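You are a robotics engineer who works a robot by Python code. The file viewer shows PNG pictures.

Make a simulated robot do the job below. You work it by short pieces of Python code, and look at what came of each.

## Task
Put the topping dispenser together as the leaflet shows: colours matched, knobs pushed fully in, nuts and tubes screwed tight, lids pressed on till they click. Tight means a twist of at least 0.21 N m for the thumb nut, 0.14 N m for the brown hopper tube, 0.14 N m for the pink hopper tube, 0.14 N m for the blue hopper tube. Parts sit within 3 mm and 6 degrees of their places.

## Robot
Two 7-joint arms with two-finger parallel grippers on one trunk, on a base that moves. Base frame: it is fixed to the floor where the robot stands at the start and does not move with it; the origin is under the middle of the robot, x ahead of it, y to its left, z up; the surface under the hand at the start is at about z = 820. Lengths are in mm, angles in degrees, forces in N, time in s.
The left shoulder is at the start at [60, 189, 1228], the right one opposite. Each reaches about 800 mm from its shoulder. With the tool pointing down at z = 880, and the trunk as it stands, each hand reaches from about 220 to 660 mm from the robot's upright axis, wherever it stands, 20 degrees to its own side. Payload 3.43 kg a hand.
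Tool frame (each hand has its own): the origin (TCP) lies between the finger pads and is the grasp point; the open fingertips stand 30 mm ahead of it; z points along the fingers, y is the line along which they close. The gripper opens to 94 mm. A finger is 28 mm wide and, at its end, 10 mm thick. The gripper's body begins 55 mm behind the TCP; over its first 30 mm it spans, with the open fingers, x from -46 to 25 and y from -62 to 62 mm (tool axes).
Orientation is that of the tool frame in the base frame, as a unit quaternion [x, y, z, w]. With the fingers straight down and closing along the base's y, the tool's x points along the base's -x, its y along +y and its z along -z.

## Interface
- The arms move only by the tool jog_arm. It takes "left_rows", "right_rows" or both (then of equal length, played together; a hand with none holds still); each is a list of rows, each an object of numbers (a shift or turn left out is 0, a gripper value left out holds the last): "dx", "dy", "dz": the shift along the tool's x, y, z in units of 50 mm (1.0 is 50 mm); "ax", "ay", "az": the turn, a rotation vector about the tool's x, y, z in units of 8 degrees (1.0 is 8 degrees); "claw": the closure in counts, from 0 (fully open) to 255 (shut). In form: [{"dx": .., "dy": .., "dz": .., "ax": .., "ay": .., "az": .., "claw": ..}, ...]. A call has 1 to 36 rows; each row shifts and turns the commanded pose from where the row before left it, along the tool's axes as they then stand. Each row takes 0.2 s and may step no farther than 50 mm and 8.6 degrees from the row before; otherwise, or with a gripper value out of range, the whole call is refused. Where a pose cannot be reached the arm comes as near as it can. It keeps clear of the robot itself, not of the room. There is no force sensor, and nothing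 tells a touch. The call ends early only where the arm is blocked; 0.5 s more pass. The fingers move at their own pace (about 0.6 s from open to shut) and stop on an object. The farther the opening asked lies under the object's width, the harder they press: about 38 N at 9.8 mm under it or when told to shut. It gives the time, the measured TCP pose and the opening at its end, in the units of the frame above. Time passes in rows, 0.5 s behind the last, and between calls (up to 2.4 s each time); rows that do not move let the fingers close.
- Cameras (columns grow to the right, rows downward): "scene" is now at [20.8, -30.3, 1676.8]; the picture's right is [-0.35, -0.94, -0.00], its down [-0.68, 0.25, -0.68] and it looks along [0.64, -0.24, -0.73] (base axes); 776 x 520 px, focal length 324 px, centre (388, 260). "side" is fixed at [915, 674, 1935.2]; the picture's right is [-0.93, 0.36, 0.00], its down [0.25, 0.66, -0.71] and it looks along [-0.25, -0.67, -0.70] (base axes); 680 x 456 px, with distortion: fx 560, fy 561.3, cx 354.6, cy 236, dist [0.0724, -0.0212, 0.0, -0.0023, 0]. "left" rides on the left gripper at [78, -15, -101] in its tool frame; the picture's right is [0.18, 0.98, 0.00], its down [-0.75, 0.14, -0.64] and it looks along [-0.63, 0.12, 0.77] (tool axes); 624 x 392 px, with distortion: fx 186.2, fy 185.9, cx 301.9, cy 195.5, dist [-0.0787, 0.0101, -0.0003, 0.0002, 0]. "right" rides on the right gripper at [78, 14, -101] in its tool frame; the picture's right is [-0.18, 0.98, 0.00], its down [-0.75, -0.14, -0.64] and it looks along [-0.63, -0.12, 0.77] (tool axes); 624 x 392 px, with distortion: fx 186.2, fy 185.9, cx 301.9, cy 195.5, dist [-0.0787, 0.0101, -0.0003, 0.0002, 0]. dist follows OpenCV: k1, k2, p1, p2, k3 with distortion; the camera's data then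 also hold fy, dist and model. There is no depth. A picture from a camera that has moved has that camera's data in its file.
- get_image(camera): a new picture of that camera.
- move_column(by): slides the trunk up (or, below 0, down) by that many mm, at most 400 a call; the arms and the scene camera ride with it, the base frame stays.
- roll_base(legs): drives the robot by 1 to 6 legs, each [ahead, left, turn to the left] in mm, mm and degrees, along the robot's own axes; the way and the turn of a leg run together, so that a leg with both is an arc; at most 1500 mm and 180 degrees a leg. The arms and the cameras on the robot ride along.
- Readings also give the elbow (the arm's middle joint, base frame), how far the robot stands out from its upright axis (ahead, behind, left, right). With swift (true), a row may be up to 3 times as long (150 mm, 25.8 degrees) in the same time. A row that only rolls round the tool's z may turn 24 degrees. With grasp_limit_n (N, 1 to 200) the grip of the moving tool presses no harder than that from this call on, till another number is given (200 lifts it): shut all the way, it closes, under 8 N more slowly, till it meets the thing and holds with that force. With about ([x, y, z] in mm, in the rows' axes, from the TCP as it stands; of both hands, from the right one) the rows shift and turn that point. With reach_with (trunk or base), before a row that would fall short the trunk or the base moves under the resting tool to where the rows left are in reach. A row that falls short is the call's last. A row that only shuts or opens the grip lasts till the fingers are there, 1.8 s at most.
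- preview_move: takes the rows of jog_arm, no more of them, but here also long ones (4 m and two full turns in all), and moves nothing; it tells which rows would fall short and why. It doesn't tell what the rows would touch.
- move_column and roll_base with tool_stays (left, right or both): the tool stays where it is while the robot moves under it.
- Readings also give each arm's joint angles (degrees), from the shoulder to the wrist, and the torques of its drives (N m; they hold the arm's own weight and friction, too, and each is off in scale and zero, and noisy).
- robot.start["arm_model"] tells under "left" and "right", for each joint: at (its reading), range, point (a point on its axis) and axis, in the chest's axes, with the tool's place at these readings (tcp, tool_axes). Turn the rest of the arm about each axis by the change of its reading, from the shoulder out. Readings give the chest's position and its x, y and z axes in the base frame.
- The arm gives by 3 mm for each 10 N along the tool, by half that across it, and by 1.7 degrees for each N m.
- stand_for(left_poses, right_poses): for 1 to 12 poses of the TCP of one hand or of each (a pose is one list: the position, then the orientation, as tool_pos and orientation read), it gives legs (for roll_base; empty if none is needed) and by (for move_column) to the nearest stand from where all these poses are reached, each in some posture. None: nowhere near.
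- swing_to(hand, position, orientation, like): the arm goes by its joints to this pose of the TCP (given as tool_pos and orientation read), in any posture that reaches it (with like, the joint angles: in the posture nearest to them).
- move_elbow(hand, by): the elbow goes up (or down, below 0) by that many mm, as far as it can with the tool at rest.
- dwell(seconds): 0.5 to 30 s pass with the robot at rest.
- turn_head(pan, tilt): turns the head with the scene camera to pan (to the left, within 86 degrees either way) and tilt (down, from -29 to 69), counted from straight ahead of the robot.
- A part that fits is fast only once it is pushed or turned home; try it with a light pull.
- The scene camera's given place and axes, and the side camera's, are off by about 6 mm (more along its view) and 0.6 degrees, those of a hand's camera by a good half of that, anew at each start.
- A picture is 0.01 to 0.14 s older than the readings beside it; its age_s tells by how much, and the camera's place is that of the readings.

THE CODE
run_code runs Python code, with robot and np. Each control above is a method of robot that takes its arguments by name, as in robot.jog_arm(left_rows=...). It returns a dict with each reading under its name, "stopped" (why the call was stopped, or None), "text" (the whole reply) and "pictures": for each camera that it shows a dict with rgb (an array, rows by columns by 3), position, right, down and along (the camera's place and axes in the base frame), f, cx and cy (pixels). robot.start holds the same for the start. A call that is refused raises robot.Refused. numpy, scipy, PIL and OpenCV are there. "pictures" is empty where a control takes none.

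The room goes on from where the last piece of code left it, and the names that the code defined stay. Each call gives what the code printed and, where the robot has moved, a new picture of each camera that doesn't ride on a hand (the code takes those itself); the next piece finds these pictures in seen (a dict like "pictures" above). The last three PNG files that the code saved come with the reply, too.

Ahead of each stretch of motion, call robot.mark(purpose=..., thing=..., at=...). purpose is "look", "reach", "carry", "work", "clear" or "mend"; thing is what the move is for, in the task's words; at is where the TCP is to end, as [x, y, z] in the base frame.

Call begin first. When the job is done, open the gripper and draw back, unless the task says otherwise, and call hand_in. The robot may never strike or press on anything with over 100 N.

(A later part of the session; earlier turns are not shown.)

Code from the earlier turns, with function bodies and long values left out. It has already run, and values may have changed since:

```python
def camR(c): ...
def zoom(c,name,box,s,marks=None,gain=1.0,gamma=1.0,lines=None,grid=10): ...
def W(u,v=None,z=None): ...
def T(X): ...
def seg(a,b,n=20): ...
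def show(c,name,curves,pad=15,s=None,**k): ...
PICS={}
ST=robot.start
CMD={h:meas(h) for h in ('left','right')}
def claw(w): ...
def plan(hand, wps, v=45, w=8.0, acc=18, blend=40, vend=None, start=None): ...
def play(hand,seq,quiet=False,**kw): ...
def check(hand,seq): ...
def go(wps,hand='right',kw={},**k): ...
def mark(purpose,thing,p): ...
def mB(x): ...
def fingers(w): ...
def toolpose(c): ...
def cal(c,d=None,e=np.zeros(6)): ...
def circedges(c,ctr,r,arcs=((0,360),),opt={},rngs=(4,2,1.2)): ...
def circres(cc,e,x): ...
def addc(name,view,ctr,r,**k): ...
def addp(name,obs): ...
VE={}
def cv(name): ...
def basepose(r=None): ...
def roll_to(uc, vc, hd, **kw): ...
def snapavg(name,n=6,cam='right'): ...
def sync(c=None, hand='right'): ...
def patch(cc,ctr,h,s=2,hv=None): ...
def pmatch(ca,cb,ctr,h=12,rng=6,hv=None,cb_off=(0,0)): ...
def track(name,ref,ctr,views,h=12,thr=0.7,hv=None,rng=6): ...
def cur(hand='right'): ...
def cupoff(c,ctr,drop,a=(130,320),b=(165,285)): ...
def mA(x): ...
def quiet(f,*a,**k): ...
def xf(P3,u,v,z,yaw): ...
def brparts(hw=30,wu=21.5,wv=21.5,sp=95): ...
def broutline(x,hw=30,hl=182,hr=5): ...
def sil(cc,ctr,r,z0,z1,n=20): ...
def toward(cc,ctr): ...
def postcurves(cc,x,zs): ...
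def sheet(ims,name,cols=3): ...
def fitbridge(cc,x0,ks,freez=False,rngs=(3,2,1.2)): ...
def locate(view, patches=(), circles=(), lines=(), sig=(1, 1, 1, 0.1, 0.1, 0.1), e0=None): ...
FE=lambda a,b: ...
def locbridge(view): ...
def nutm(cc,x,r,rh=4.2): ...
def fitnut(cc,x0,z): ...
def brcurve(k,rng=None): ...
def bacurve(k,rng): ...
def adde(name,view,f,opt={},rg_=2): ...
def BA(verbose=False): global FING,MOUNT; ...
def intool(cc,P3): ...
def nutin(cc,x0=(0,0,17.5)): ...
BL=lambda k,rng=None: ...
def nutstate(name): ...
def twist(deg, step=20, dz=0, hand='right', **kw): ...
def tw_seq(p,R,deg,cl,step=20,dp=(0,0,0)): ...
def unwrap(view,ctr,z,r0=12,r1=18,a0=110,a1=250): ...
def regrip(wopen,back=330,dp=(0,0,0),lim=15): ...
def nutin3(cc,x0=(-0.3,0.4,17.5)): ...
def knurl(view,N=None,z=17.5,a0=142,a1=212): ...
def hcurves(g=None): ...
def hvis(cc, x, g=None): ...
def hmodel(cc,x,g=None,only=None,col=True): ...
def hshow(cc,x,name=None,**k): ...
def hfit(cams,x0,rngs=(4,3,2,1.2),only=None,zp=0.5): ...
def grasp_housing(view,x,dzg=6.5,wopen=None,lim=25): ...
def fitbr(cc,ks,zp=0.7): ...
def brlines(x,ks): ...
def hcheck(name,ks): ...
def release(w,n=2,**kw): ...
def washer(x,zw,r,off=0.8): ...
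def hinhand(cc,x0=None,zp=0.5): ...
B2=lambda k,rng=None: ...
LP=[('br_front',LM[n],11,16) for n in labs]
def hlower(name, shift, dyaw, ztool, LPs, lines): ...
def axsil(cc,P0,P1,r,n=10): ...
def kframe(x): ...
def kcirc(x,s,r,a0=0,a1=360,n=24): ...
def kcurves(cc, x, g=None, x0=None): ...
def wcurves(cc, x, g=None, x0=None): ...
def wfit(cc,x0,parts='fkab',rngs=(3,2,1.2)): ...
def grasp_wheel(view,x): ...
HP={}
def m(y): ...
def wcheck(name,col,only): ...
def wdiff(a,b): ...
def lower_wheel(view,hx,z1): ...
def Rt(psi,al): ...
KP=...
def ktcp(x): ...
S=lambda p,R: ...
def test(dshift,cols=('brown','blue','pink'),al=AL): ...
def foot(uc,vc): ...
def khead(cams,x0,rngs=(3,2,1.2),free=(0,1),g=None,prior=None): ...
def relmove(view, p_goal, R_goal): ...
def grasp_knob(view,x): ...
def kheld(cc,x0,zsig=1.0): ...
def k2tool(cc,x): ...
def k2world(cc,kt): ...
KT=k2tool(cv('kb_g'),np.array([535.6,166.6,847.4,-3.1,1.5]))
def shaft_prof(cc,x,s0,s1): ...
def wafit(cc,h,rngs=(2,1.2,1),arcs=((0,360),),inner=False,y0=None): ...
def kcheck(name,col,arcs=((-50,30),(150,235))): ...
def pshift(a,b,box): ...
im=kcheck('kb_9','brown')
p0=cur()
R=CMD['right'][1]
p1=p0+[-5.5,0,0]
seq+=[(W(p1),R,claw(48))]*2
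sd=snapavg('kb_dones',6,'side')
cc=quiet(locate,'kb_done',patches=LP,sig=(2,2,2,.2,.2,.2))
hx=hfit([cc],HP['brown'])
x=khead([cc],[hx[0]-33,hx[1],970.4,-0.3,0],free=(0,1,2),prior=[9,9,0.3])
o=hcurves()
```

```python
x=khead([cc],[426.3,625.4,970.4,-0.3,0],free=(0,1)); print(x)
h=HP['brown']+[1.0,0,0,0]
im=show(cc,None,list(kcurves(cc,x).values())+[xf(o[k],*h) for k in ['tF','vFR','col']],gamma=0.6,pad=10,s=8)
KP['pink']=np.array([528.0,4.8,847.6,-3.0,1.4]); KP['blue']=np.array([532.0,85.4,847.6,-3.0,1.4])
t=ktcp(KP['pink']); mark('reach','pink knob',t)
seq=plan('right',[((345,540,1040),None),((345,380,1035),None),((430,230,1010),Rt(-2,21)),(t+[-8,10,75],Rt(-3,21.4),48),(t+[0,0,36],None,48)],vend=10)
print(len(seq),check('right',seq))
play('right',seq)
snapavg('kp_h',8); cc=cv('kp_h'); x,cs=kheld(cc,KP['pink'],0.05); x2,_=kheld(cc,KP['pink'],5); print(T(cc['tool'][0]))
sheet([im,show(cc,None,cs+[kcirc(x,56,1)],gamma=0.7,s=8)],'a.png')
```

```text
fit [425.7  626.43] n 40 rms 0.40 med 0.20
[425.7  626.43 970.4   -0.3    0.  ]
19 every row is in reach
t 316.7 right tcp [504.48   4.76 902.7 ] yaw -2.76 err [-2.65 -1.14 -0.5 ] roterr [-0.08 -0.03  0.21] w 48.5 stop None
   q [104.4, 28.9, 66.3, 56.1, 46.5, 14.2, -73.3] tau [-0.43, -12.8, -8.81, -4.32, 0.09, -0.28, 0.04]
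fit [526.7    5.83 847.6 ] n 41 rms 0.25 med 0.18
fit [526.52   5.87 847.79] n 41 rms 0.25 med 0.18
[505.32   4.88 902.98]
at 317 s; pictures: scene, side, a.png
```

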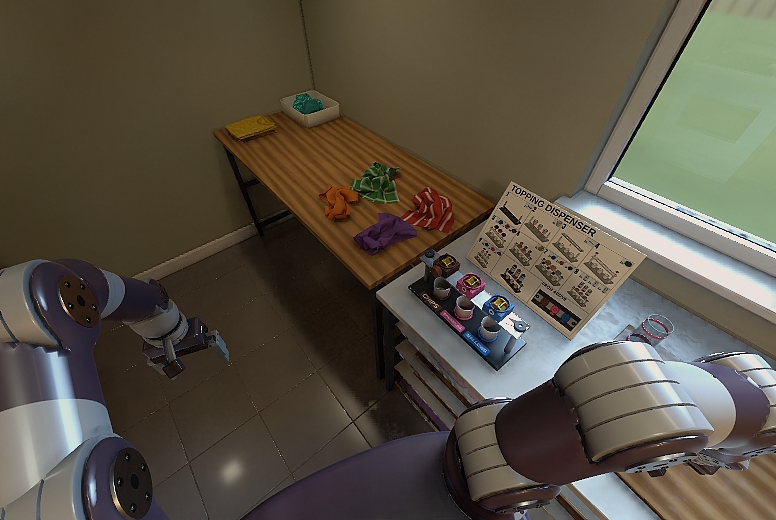

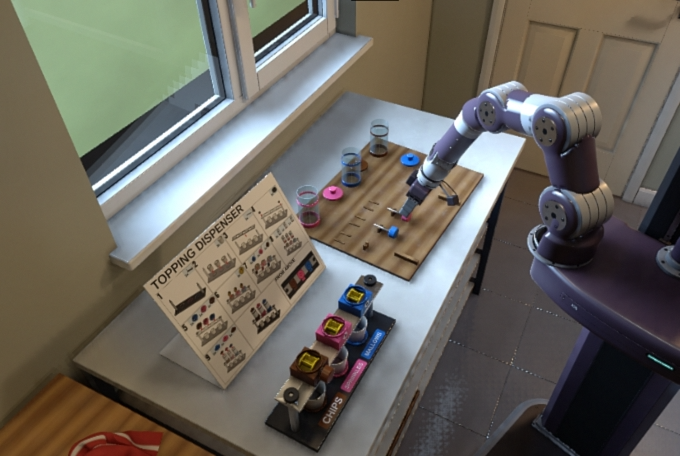

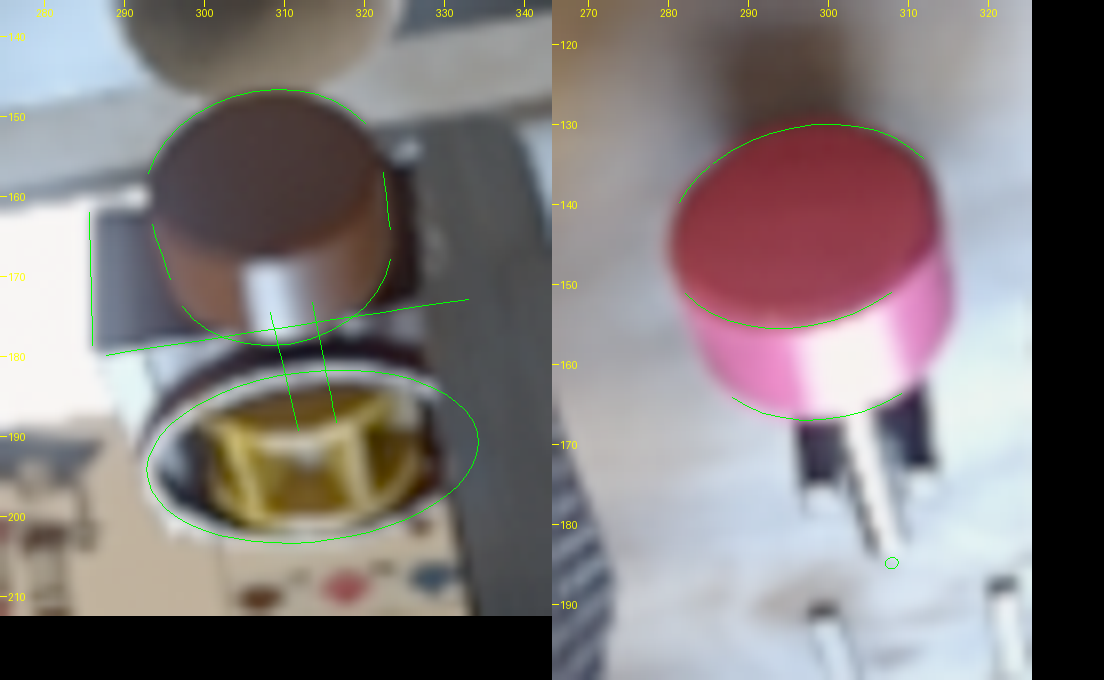

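```python
def pick_knob(tag,x):
    global KT
    grasp_knob(tag+'_h',x+[0,0,0.6,0,0])
    snapavg(tag+'_g',8); cc=cv(tag+'_g'); xg,cs=kheld(cc,x,0.3); kheld(cc,x,5)
    KT=k2tool(cc,xg); print(KT,T(cc['tool'][0]))
    return show(cc,None,cs+[kcirc(xg,56,1)],gamma=0.7,s=8)
def carry_knob(tag,col):
    h=HP[col]; p0=cur(); R=Rt(-0.35,20); off=T(R@KT[0]); tz=970.5-off[2]+0.5; tv=h[1]+0.4-off[1]; print(off)
    mark('carry',col+' knob',(342,tv,tz))
    seq=plan('right',[(p0+[-3,0,60],None),((420,230,1015),R),((328,min(370,h[1]-80),1012),None),((328,h[1]-30,996),None),((343,tv,tz),None)],vend=8)
    t=check('right',seq); print(len(seq),t)
    if 'every' not in t: return
    play('right',seq)
    return kalign(tag+'_1',col)
def kalign(name,col):
    global KD
    snapavg(name,10); VE.pop(name,None); cc=quiet(locate,name,patches=LP,sig=(2,2,2,.2,.2,.2)); x=k2world(cc,KT); a=kframe(x)[0]
    wb,cs=wafit(cc,HP[col],arcs=((-60,45),(135,240)),inner=True); ax=x[:3]+a*(wb[0]-x[0]); kheld(cc,x,0.05)
    KD=(wb-ax,wb[0]-x[0]-5); print(VE[name],'knob',x,'washer',wb,'axis',ax,'KD',KD)
    return [show(cc,None,cs+[kcirc(x,56,1),seg(x[:3]+a*20,ax)],gamma=0.6,pad=10,s=12),shaft_prof(cc,x,35,80)]
im=pick_knob('kp',x)
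if abs(ST['right_gripper_width']-30.5)<1: sheet([im]+carry_knob('kp','pink'),'a.png')
```

```text
[505.82   6.92 867.8 ] [507.64   7.94 868.02]
every row is in reach
t 319.6 right tcp [506.1    6.93 868.  ] yaw -3.24 err [-1.54 -1.01 -0.02] roterr [ 0.06  0.2  -0.01] w 30.9 stop None
   q [104.0, 34.7, 69.4, 48.3, 49.9, 13.3, -76.0] tau [-0.97, -12.91, -8.27, -3.62, 0.05, -0.12, 0.08]
fit [527.37   6.37 847.48] n 41 rms 0.30 med 0.13
fit [527.55   6.32 847.35] n 41 rms 0.29 med 0.11
(array([-12.47,   0.6 ,  26.29]), array([-0.94,  0.  ,  0.34])) [506.18   6.91 867.42]
[ 20.71   0.47 -20.44]
18 every row is in reach
t 324.2 right tcp [341.54 530.37 992.4 ] yaw -0.33 err [-1.46  0.57  0.96] roterr [-0.02  0.22  0.01] w 30.9 stop None
   q [11.2, 33.8, 17.1, 109.6, 118.2, -19.7, -59.8] tau [0.02, -12.2, -7.94, -2.9, -0.1, -0.26, 0.04]
fit [530.16 970.59] n 36 rms 0.21 med 0.11
fit [362.1  530.76 971.45] n 41 rms 0.36 med 0.11
[-0.27 -0.34 -0.11 -0.02  0.01  0.09] knob [362.1  530.8  971.45  -0.14  -0.25] washer [429.76 530.16 970.59] axis [429.76 530.64 971.16] KD (array([ 0.  , -0.48, -0.57]), np.float64(62.65688442588436))
at 324 s; pictures: scene, side, a.png
```

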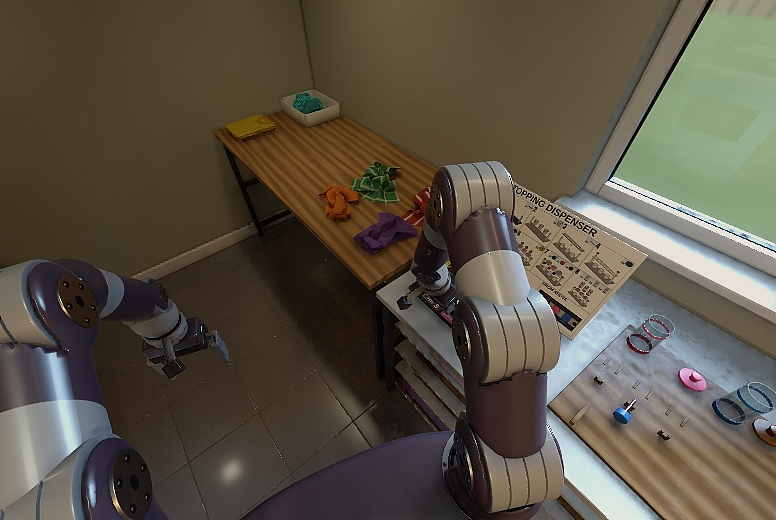

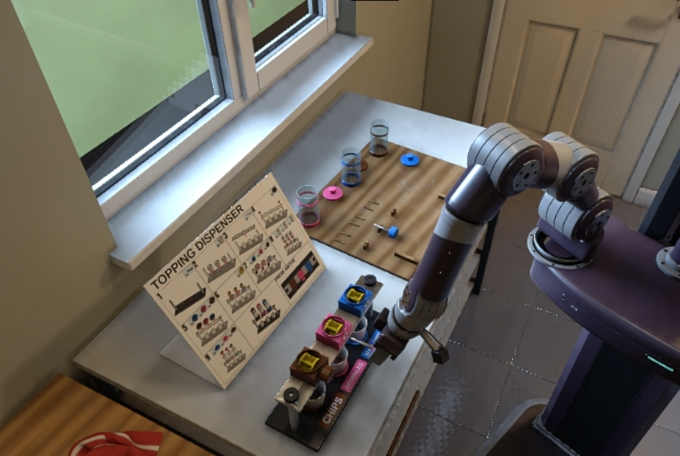

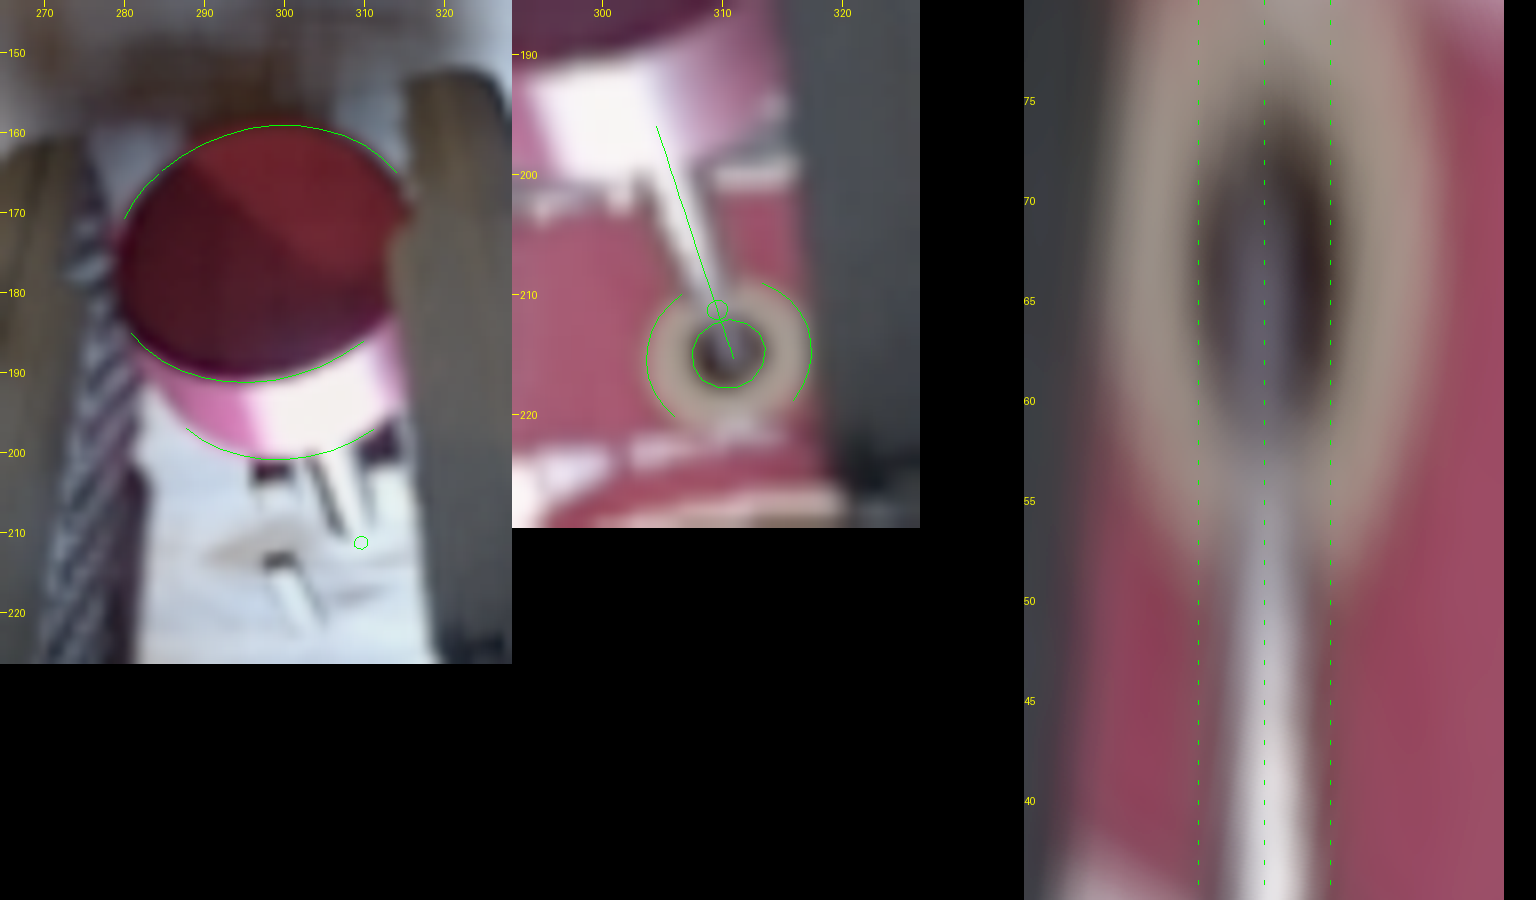

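```python
mark('work','pink knob',(405,530,991))
sd=snapavg('kp_1s',6,'side')
p0=cur(); d=KD[0]; go([(p0+d+[7,0,0],None),(p0+d+[40,-0.15,0],None)],v=6,acc=5,blend=3,vend=3)
im=kcheck('kp_2','pink'); sd=snapavg('kp_2s',6,'side')
print('housing',pshift('kp_1s','kp_2s',(312,312,338,345)))
sheet([im,zoom(sd,None,(300,300,400,380),7,gamma=0.7)],'a.png')
```

```text
t 326.0 right tcp [381.35 527.76 991.7 ] yaw -0.47 err [-1.65 -1.41  0.83] roterr [-0.09  0.16 -0.16] w 30.9 stop None
   q [16.7, 37.9, 13.0, 107.3, 121.6, -19.2, -69.0] tau [-0.32, -12.88, -7.57, -3.5, -0.22, -0.33, 0.12]
kp_2 [-0.53 -0.08  0.24  0.01  0.01  0.09] knob [401.82 528.7  970.54  -0.14  -0.18] axis at washer [429.76 528.63 970.46] gap 22.9
fit [401.8  528.56 970.55] n 40 rms 0.20 med 0.11
housing (array([ 0.03, -0.35], dtype=float32), 0.971)
at 326 s; pictures: scene, side, a.png
```

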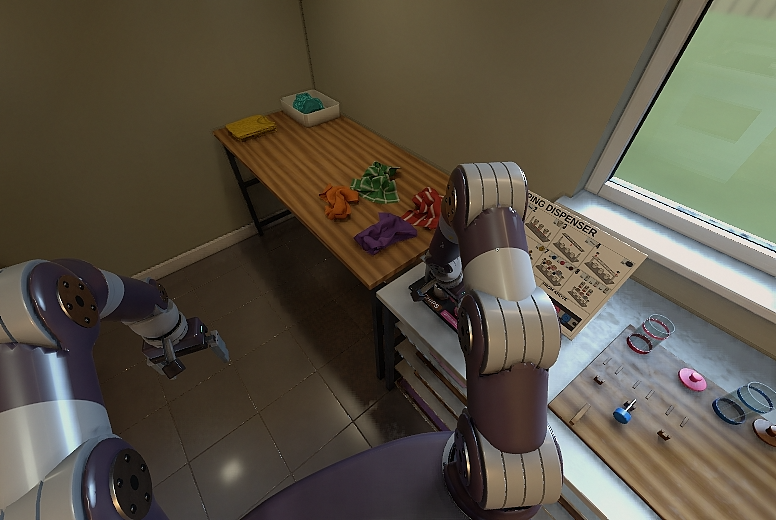

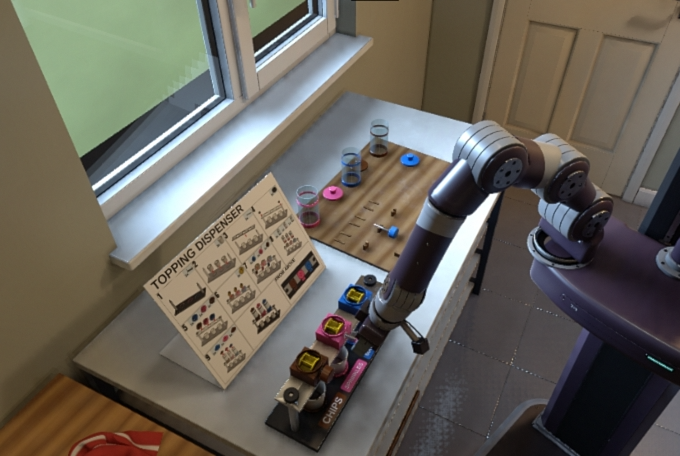

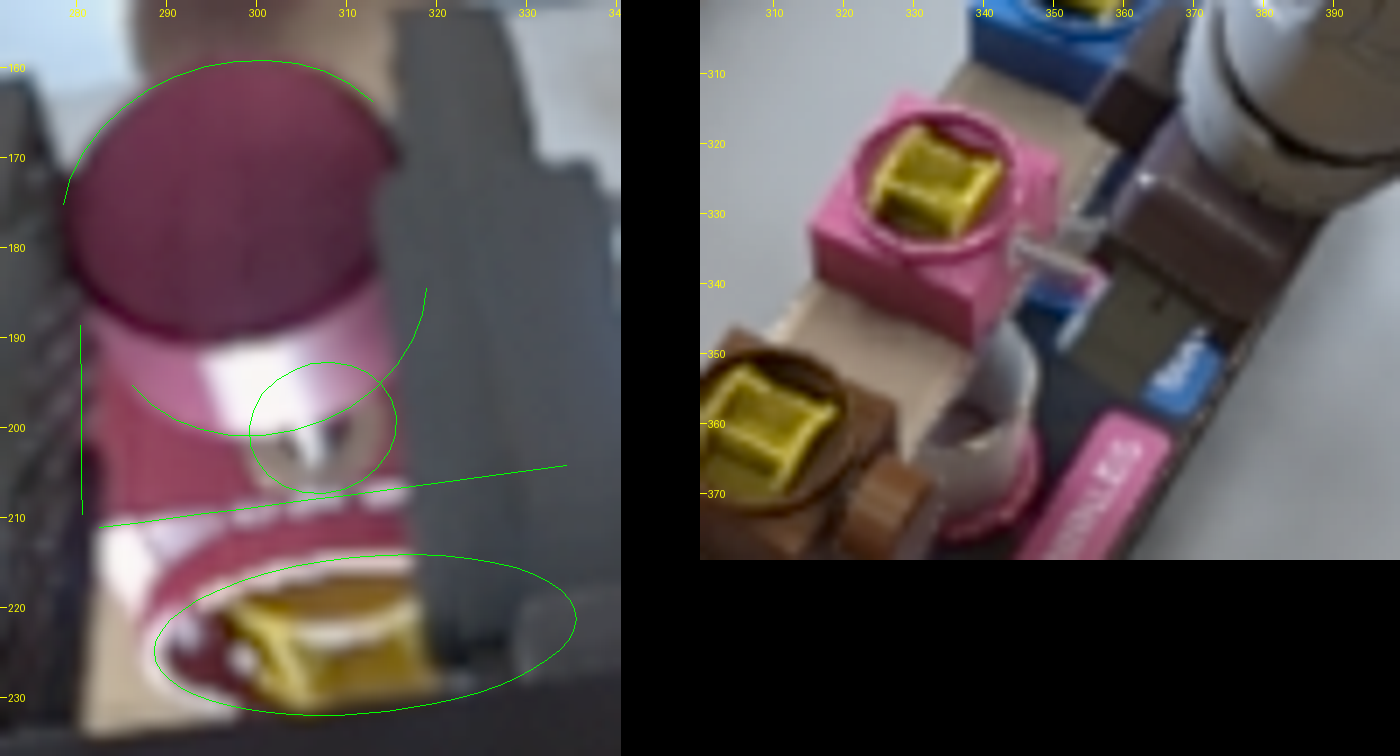

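```python
p0=cur(); go([(p0+[6,1.1,0],None),(p0+[22.9+4.8,1.3,0],None)],v=5,acc=4,blend=3,vend=1.2)
im=kcheck('kp_3','pink'); sd=snapavg('kp_3s',6,'side')
print('housing',pshift('kp_1s','kp_3s',(312,312,336,345)),'nut',pshift('kp_1s','kp_3s',(278,384,304,406)))
sheet([im,zoom(sd,None,(300,300,400,380),7,gamma=0.7)],'a.png')
```

```text
t 327.9 right tcp [407.45 529.63 990.8 ] yaw -0.23 err [-3.25 -0.84 -0.07] roterr [0.02 0.36 0.12] w 30.9 stop None
   q [19.8, 41.5, 9.1, 105.0, 127.2, -19.7, -77.8] tau [1.13, -12.86, -8.87, -4.27, -0.39, -0.36, 0.09]
kp_3 [ 0.01 -0.05  0.58  0.04 -0.    0.03] knob [427.91 530.83 971.06  -0.07  -0.3 ] axis at washer [429.76 530.83 971.05] gap -3.2
fit [427.95 530.86 971.08] n 40 rms 0.29 med 0.15
housing (array([-1.03, -0.69], dtype=float32), 0.965) nut (array([ 0., -0.], dtype=float32), 1.0)
at 328 s; pictures: scene, side, a.png
```

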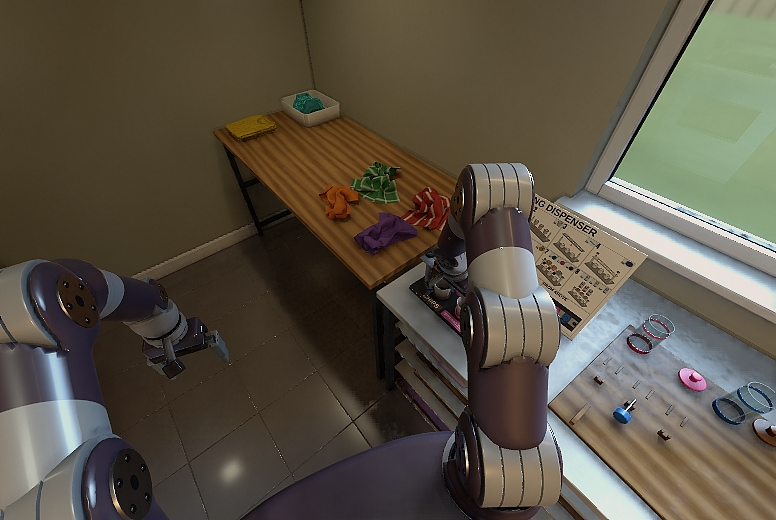

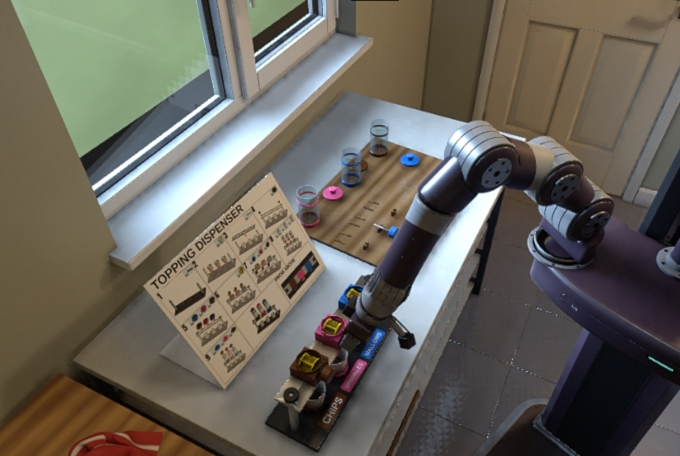

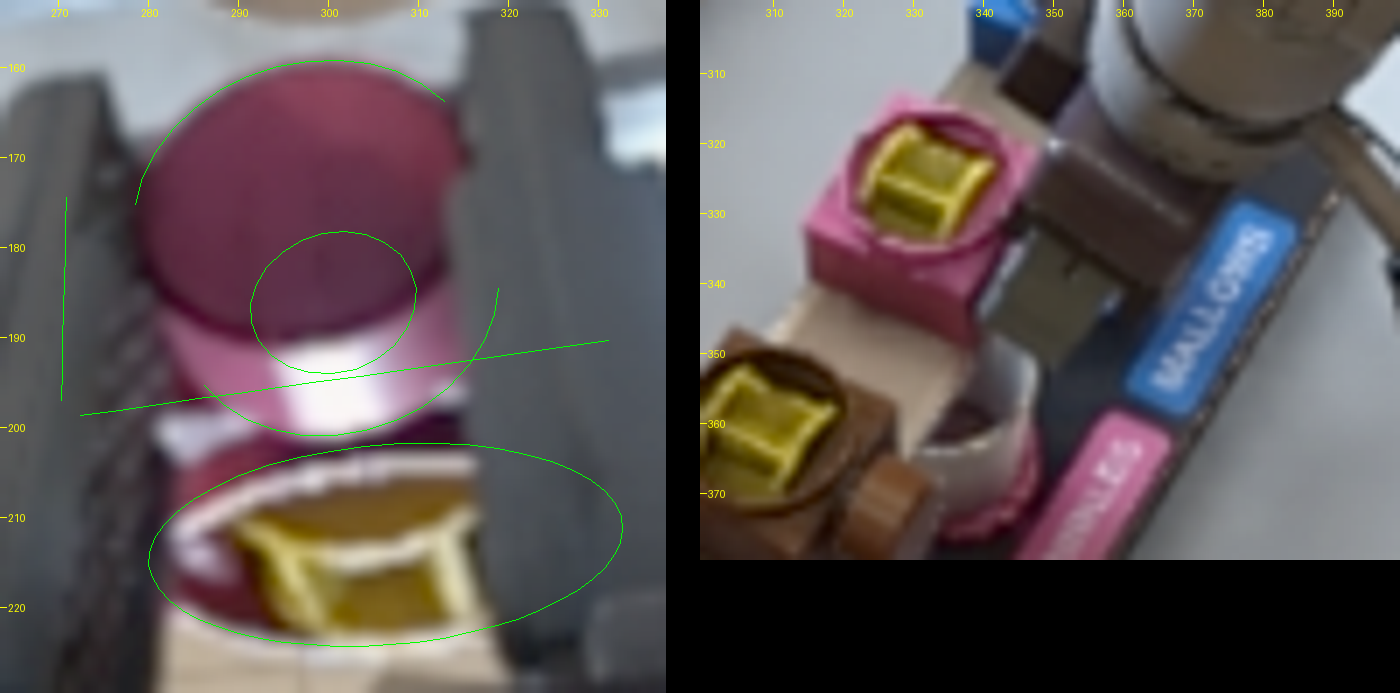

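```python
def leave_knob(tag,col,ease=1.8):
    p0=cur(); mark('clear',col+' knob',p0+[-34,-6,42])
    R=CMD['right'][1]; p1=p0+[-ease,0,0]
    seq=[(W(p1),R,255)]+[(W(p1),R,claw(48))]*2
    play('right',seq,quiet=True)
    go([(p1+[-32,-6,42],None,48)],vend=15)
    snapavg(tag+'_done',8); sd=snapavg(tag+'_dones',6,'side')
    cc=quiet(locate,tag+'_done',patches=LP,sig=(2,2,2,.2,.2,.2)); print(VE[tag+'_done'])
    h=HP[col]+[1.0,0,0,0]; x=khead([cc],[426.0,h[1],970.4,-0.3,0],free=(0,1)); o=hcurves()
    return show(cc,None,list(kcurves(cc,x).values())+[xf(o[k],*h) for k in ['tF','vFR','col']],gamma=0.6,pad=10,s=8)
im=leave_knob('kp','pink')
print('housing',pshift('kp_1s','kp_dones',(312,312,336,345)))
t=ktcp(KP['blue']); mark('reach','blue knob',t)
seq=plan('right',[((350,450,1040),None),((355,370,1035),None),((440,240,1005),Rt(-2,21)),(t+[-8,10,75],Rt(-3,21.4),48),(t+[0,0,36],None,48)],vend=10)
print(len(seq),check('right',seq))
play('right',seq)
snapavg('kl_h',8); cc=cv('kl_h'); x,cs=kheld(cc,KP['blue'],0.05); x2,_=kheld(cc,KP['blue'],5); print(T(cc['tool'][0]))
sheet([im,show(cc,None,cs+[kcirc(x,56,1)],gamma=0.7,s=8),zoom(PICS['kp_dones'],None,(300,300,400,380),5,gamma=0.7)],'a.png')
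```

```text
t 329.9 right tcp [ 376.32  524.85 1032.6 ] yaw -0.23 err [-0.58  0.38 -0.27] roterr [0.02 0.36 0.12] w 47.8 stop None
   q [16.3, 33.5, 7.8, 112.4, 131.5, -22.1, -79.1] tau [-0.49, -11.69, -7.93, -3.67, -0.12, -0.21, 0.05]
[-0.69  0.26  0.2   0.03  0.02  0.07]
fit [425.61 530.75] n 40 rms 0.31 med 0.12
housing (array([-0.67, -0.42], dtype=float32), 0.95)
15 every row is in reach
t 333.7 right tcp [509.15  86.97 903.7 ] yaw -2.86 err [-1.98  0.48  0.5 ] roterr [-0.35  0.08 -0.  ] w 47.8 stop None
   q [92.9, 21.5, 72.6, 61.2, 55.5, 7.4, -71.9] tau [-0.55, -11.5, -8.79, -3.61, 0.0, -0.26, 0.09]
fit [531.54  85.92 847.6 ] n 40 rms 0.32 med 0.21
fit [531.12  86.02 848.02] n 40 rms 0.32 med 0.24
[509.31  86.67 903.66]
at 334 s; pictures: scene, side, a.png
```

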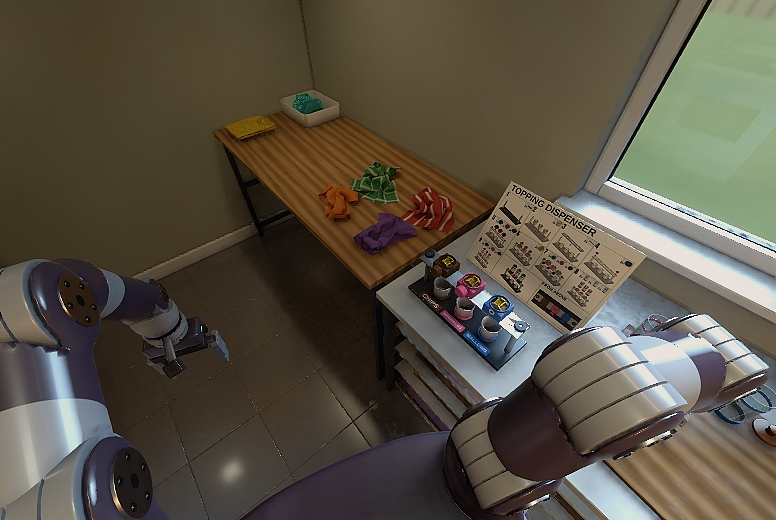

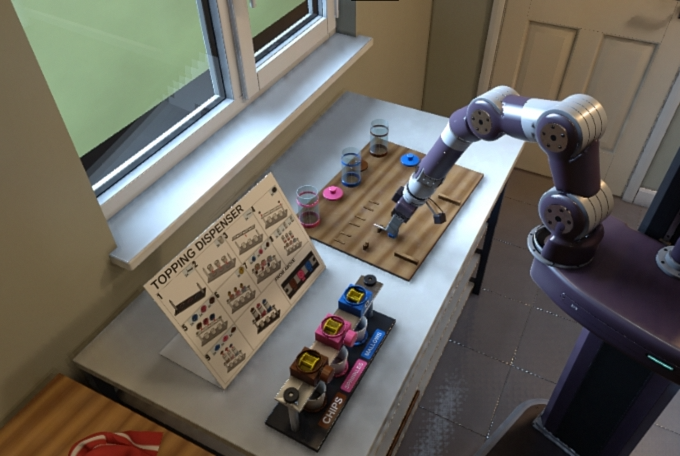

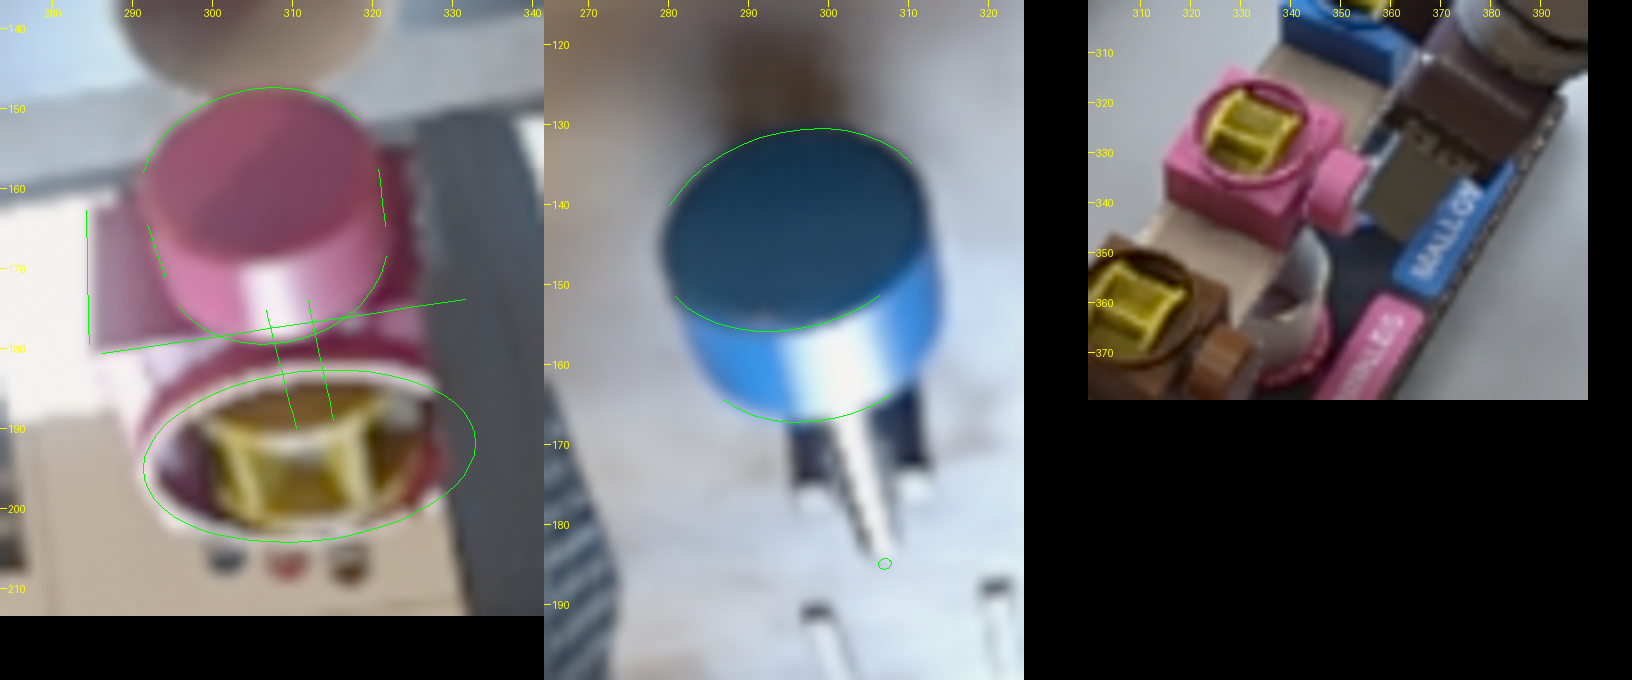

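```python
im=pick_knob('kl',x)
if abs(ST['right_gripper_width']-30.7)<1:
    r_=carry_knob('kl','blue')
    if r_: sheet([im]+r_,'a.png')
```

```text
[510.67  87.01 867.8 ] [512.49  86.84 867.35]
every row is in reach
t 336.1 right tcp [509.68  87.58 868.1 ] yaw -2.98 err [-2.81  0.74  0.75] roterr [-0.16  0.37  0.07] w 30.6 stop None
   q [92.9, 27.2, 77.8, 50.5, 57.6, 7.8, -74.0] tau [-0.56, -11.3, -8.46, -3.66, -0.07, -0.24, 0.11]
fit [530.86  87.26 847.66] n 41 rms 0.32 med 0.28
fit [530.82  87.29 847.71] n 41 rms 0.32 med 0.28
(array([-11.77,   0.53,  26.15]), array([-0.94, -0.  ,  0.34])) [510.45  87.7  867.8 ]
[ 20.01   0.4  -20.55]
15 every row is in reach
t 339.6 right tcp [341.87 435.75 990.9 ] yaw -0.32 err [-1.13  0.84 -0.65] roterr [-0.07  0.07  0.  ] w 30.6 stop None
   q [20.7, 12.4, 44.2, 111.0, 88.7, -15.6, -38.6] tau [-0.65, -9.05, -7.63, -2.36, -0.05, -0.44, 0.03]
fit [434.79 970.33] n 36 rms 0.18 med 0.10
fit [361.92 435.73 970.42] n 41 rms 0.30 med 0.18
[ 0.08 -0.2   0.04  0.05 -0.    0.02] knob [361.73 435.71 970.42  -0.39   0.13] washer [429.13 434.79 970.33] axis [429.13 435.25 970.57] KD (array([ 0.  , -0.46, -0.25]), np.float64(62.40553094906443))
at 340 s; pictures: scene, side, a.png
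```

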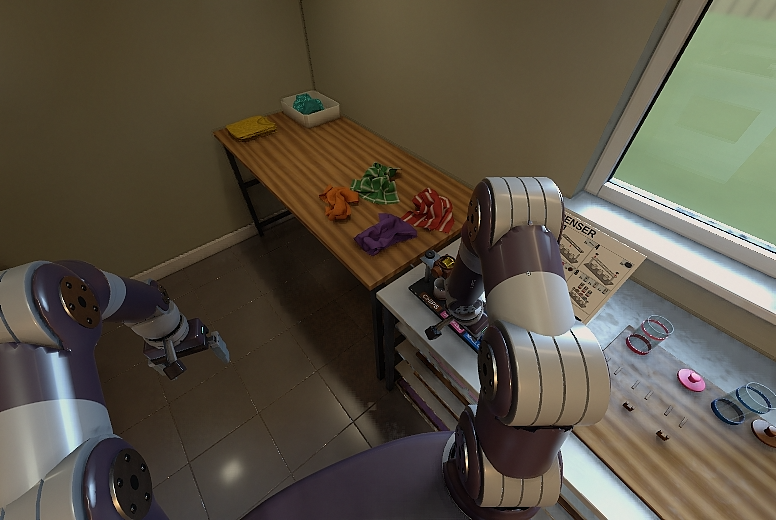

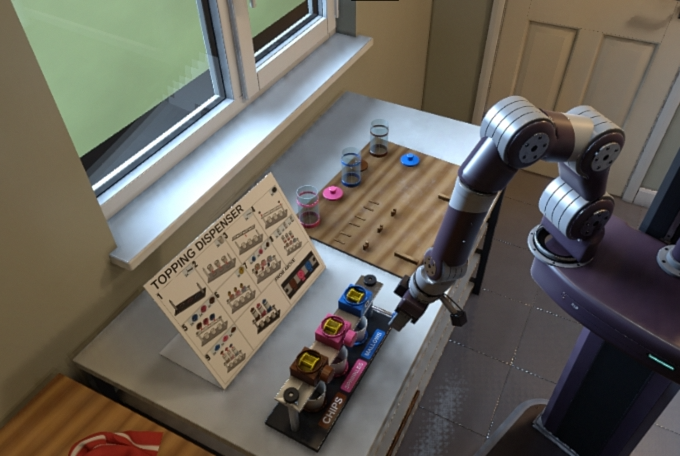

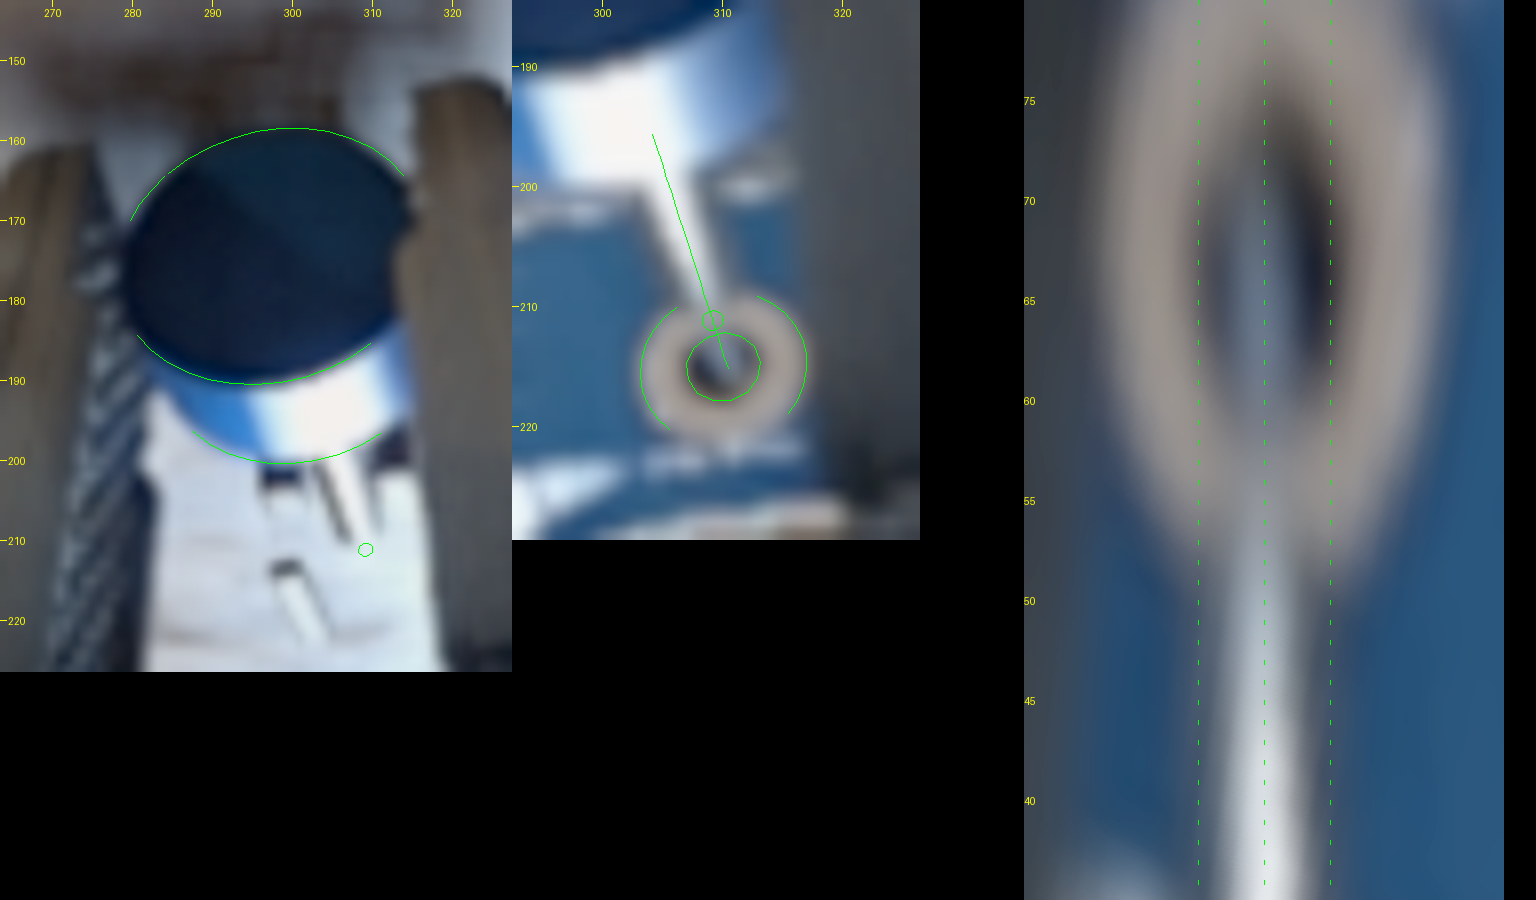

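```python
mark('work','blue knob',(405,435,991))
sd=snapavg('kl_1s',6,'side')
p0=cur(); d=KD[0]*0.7; go([(p0+d+[7,0,0],None),(p0+d+[40,0,0],None)],v=6,acc=5,blend=3,vend=3)
im=kcheck('kl_2','blue'); sd=snapavg('kl_2s',6,'side')
print('housing',pshift('kl_1s','kl_2s',(335,282,358,313)))
sheet([im,zoom(sd,None,(320,270,420,350),7,gamma=0.7)],'a.png')
```

```text
t 341.4 right tcp [380.19 436.16 990.6 ] yaw -0.32 err [-2.81  1.57 -0.77] roterr [-0.07  0.07  0.  ] w 30.6 stop None
   q [26.5, 19.4, 36.2, 110.2, 90.3, -14.2, -46.0] tau [-0.07, -10.47, -7.4, -3.1, -0.19, -0.38, 0.11]
kl_2 [ 0.25 -0.38  0.67  0.04 -0.01  0.07] knob [400.6  435.79 971.09  -0.4    0.16] axis at washer [429.13 435.59 971.16] gap 23.5
fit [400.74 435.72 971.09] n 41 rms 0.32 med 0.20
housing (array([-0.04,  0.1 ], dtype=float32), 0.997)
at 341 s; pictures: scene, side, a.png
```

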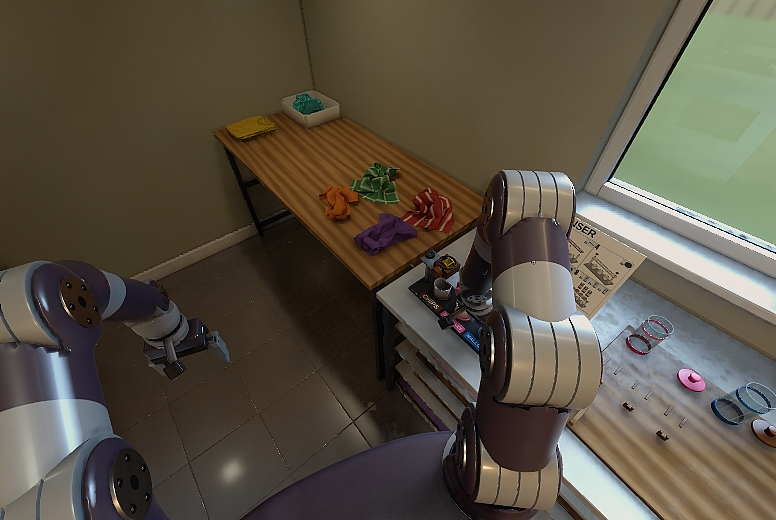

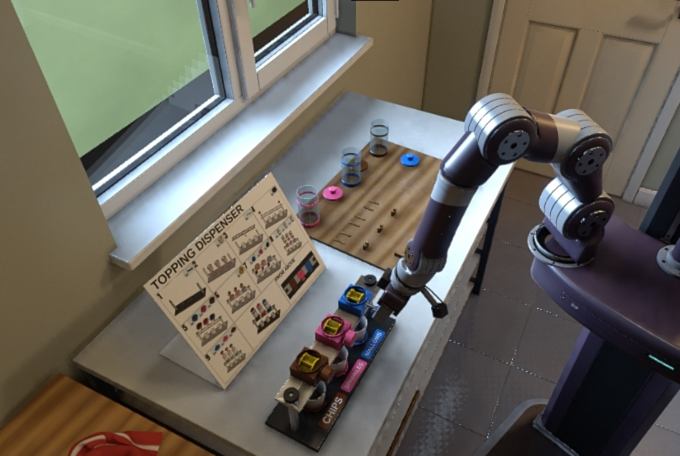

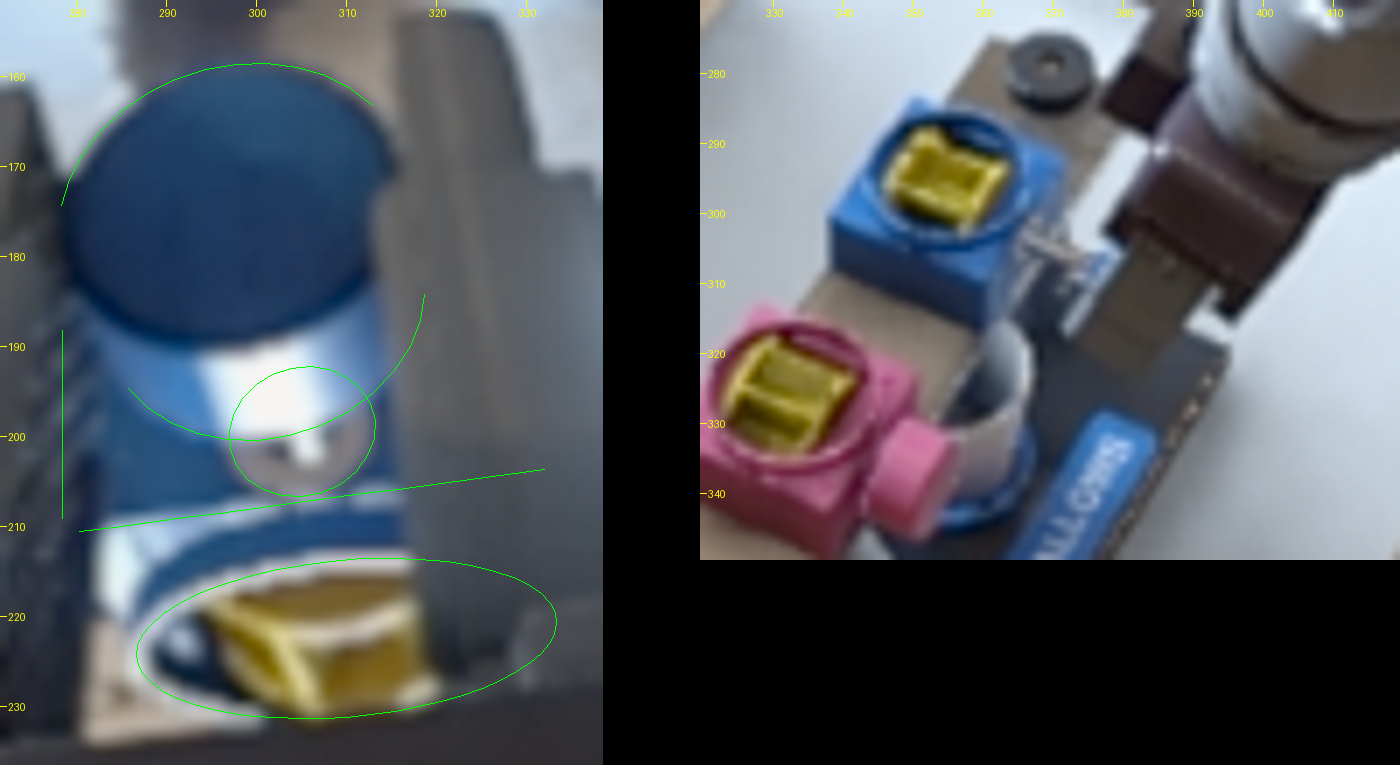

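```python
p0=cur(); go([(p0+[6,-0.4,-0.4],None),(p0+[23.5+4.8,-0.5,-0.6],None)],v=5,acc=4,blend=3,vend=1.2)
im=kcheck('kl_3','blue'); sd=snapavg('kl_3s',6,'side')
print('housing',pshift('kl_1s','kl_3s',(335,282,358,313)),'nut',pshift('kl_1s','kl_3s',(278,384,304,406)))
sheet([im,zoom(sd,None,(320,270,420,350),7,gamma=0.7)],'a.png')
```

```text
t 343.4 right tcp [407.7  434.16 991.2 ] yaw -0.31 err [-3.6   0.07  0.43] roterr [-0.12  0.17 -0.01] w 30.6 stop None
   q [30.3, 25.1, 29.2, 110.1, 92.9, -13.2, -52.5] tau [0.17, -11.37, -8.34, -4.26, -0.3, -0.87, 0.11]
kl_3 [-0.31 -0.75  0.81  0.05  0.01  0.09] knob [427.55 434.58 971.5   -0.29   0.04] axis at washer [429.13 434.58 971.5 ] gap -3.4
fit [427.79 434.62 971.51] n 40 rms 0.27 med 0.19
housing (array([-0.83, -0.58], dtype=float32), 0.98) nut (array([0.01, 0.  ], dtype=float32), 1.0)
at 343 s; pictures: scene, side, a.png
```

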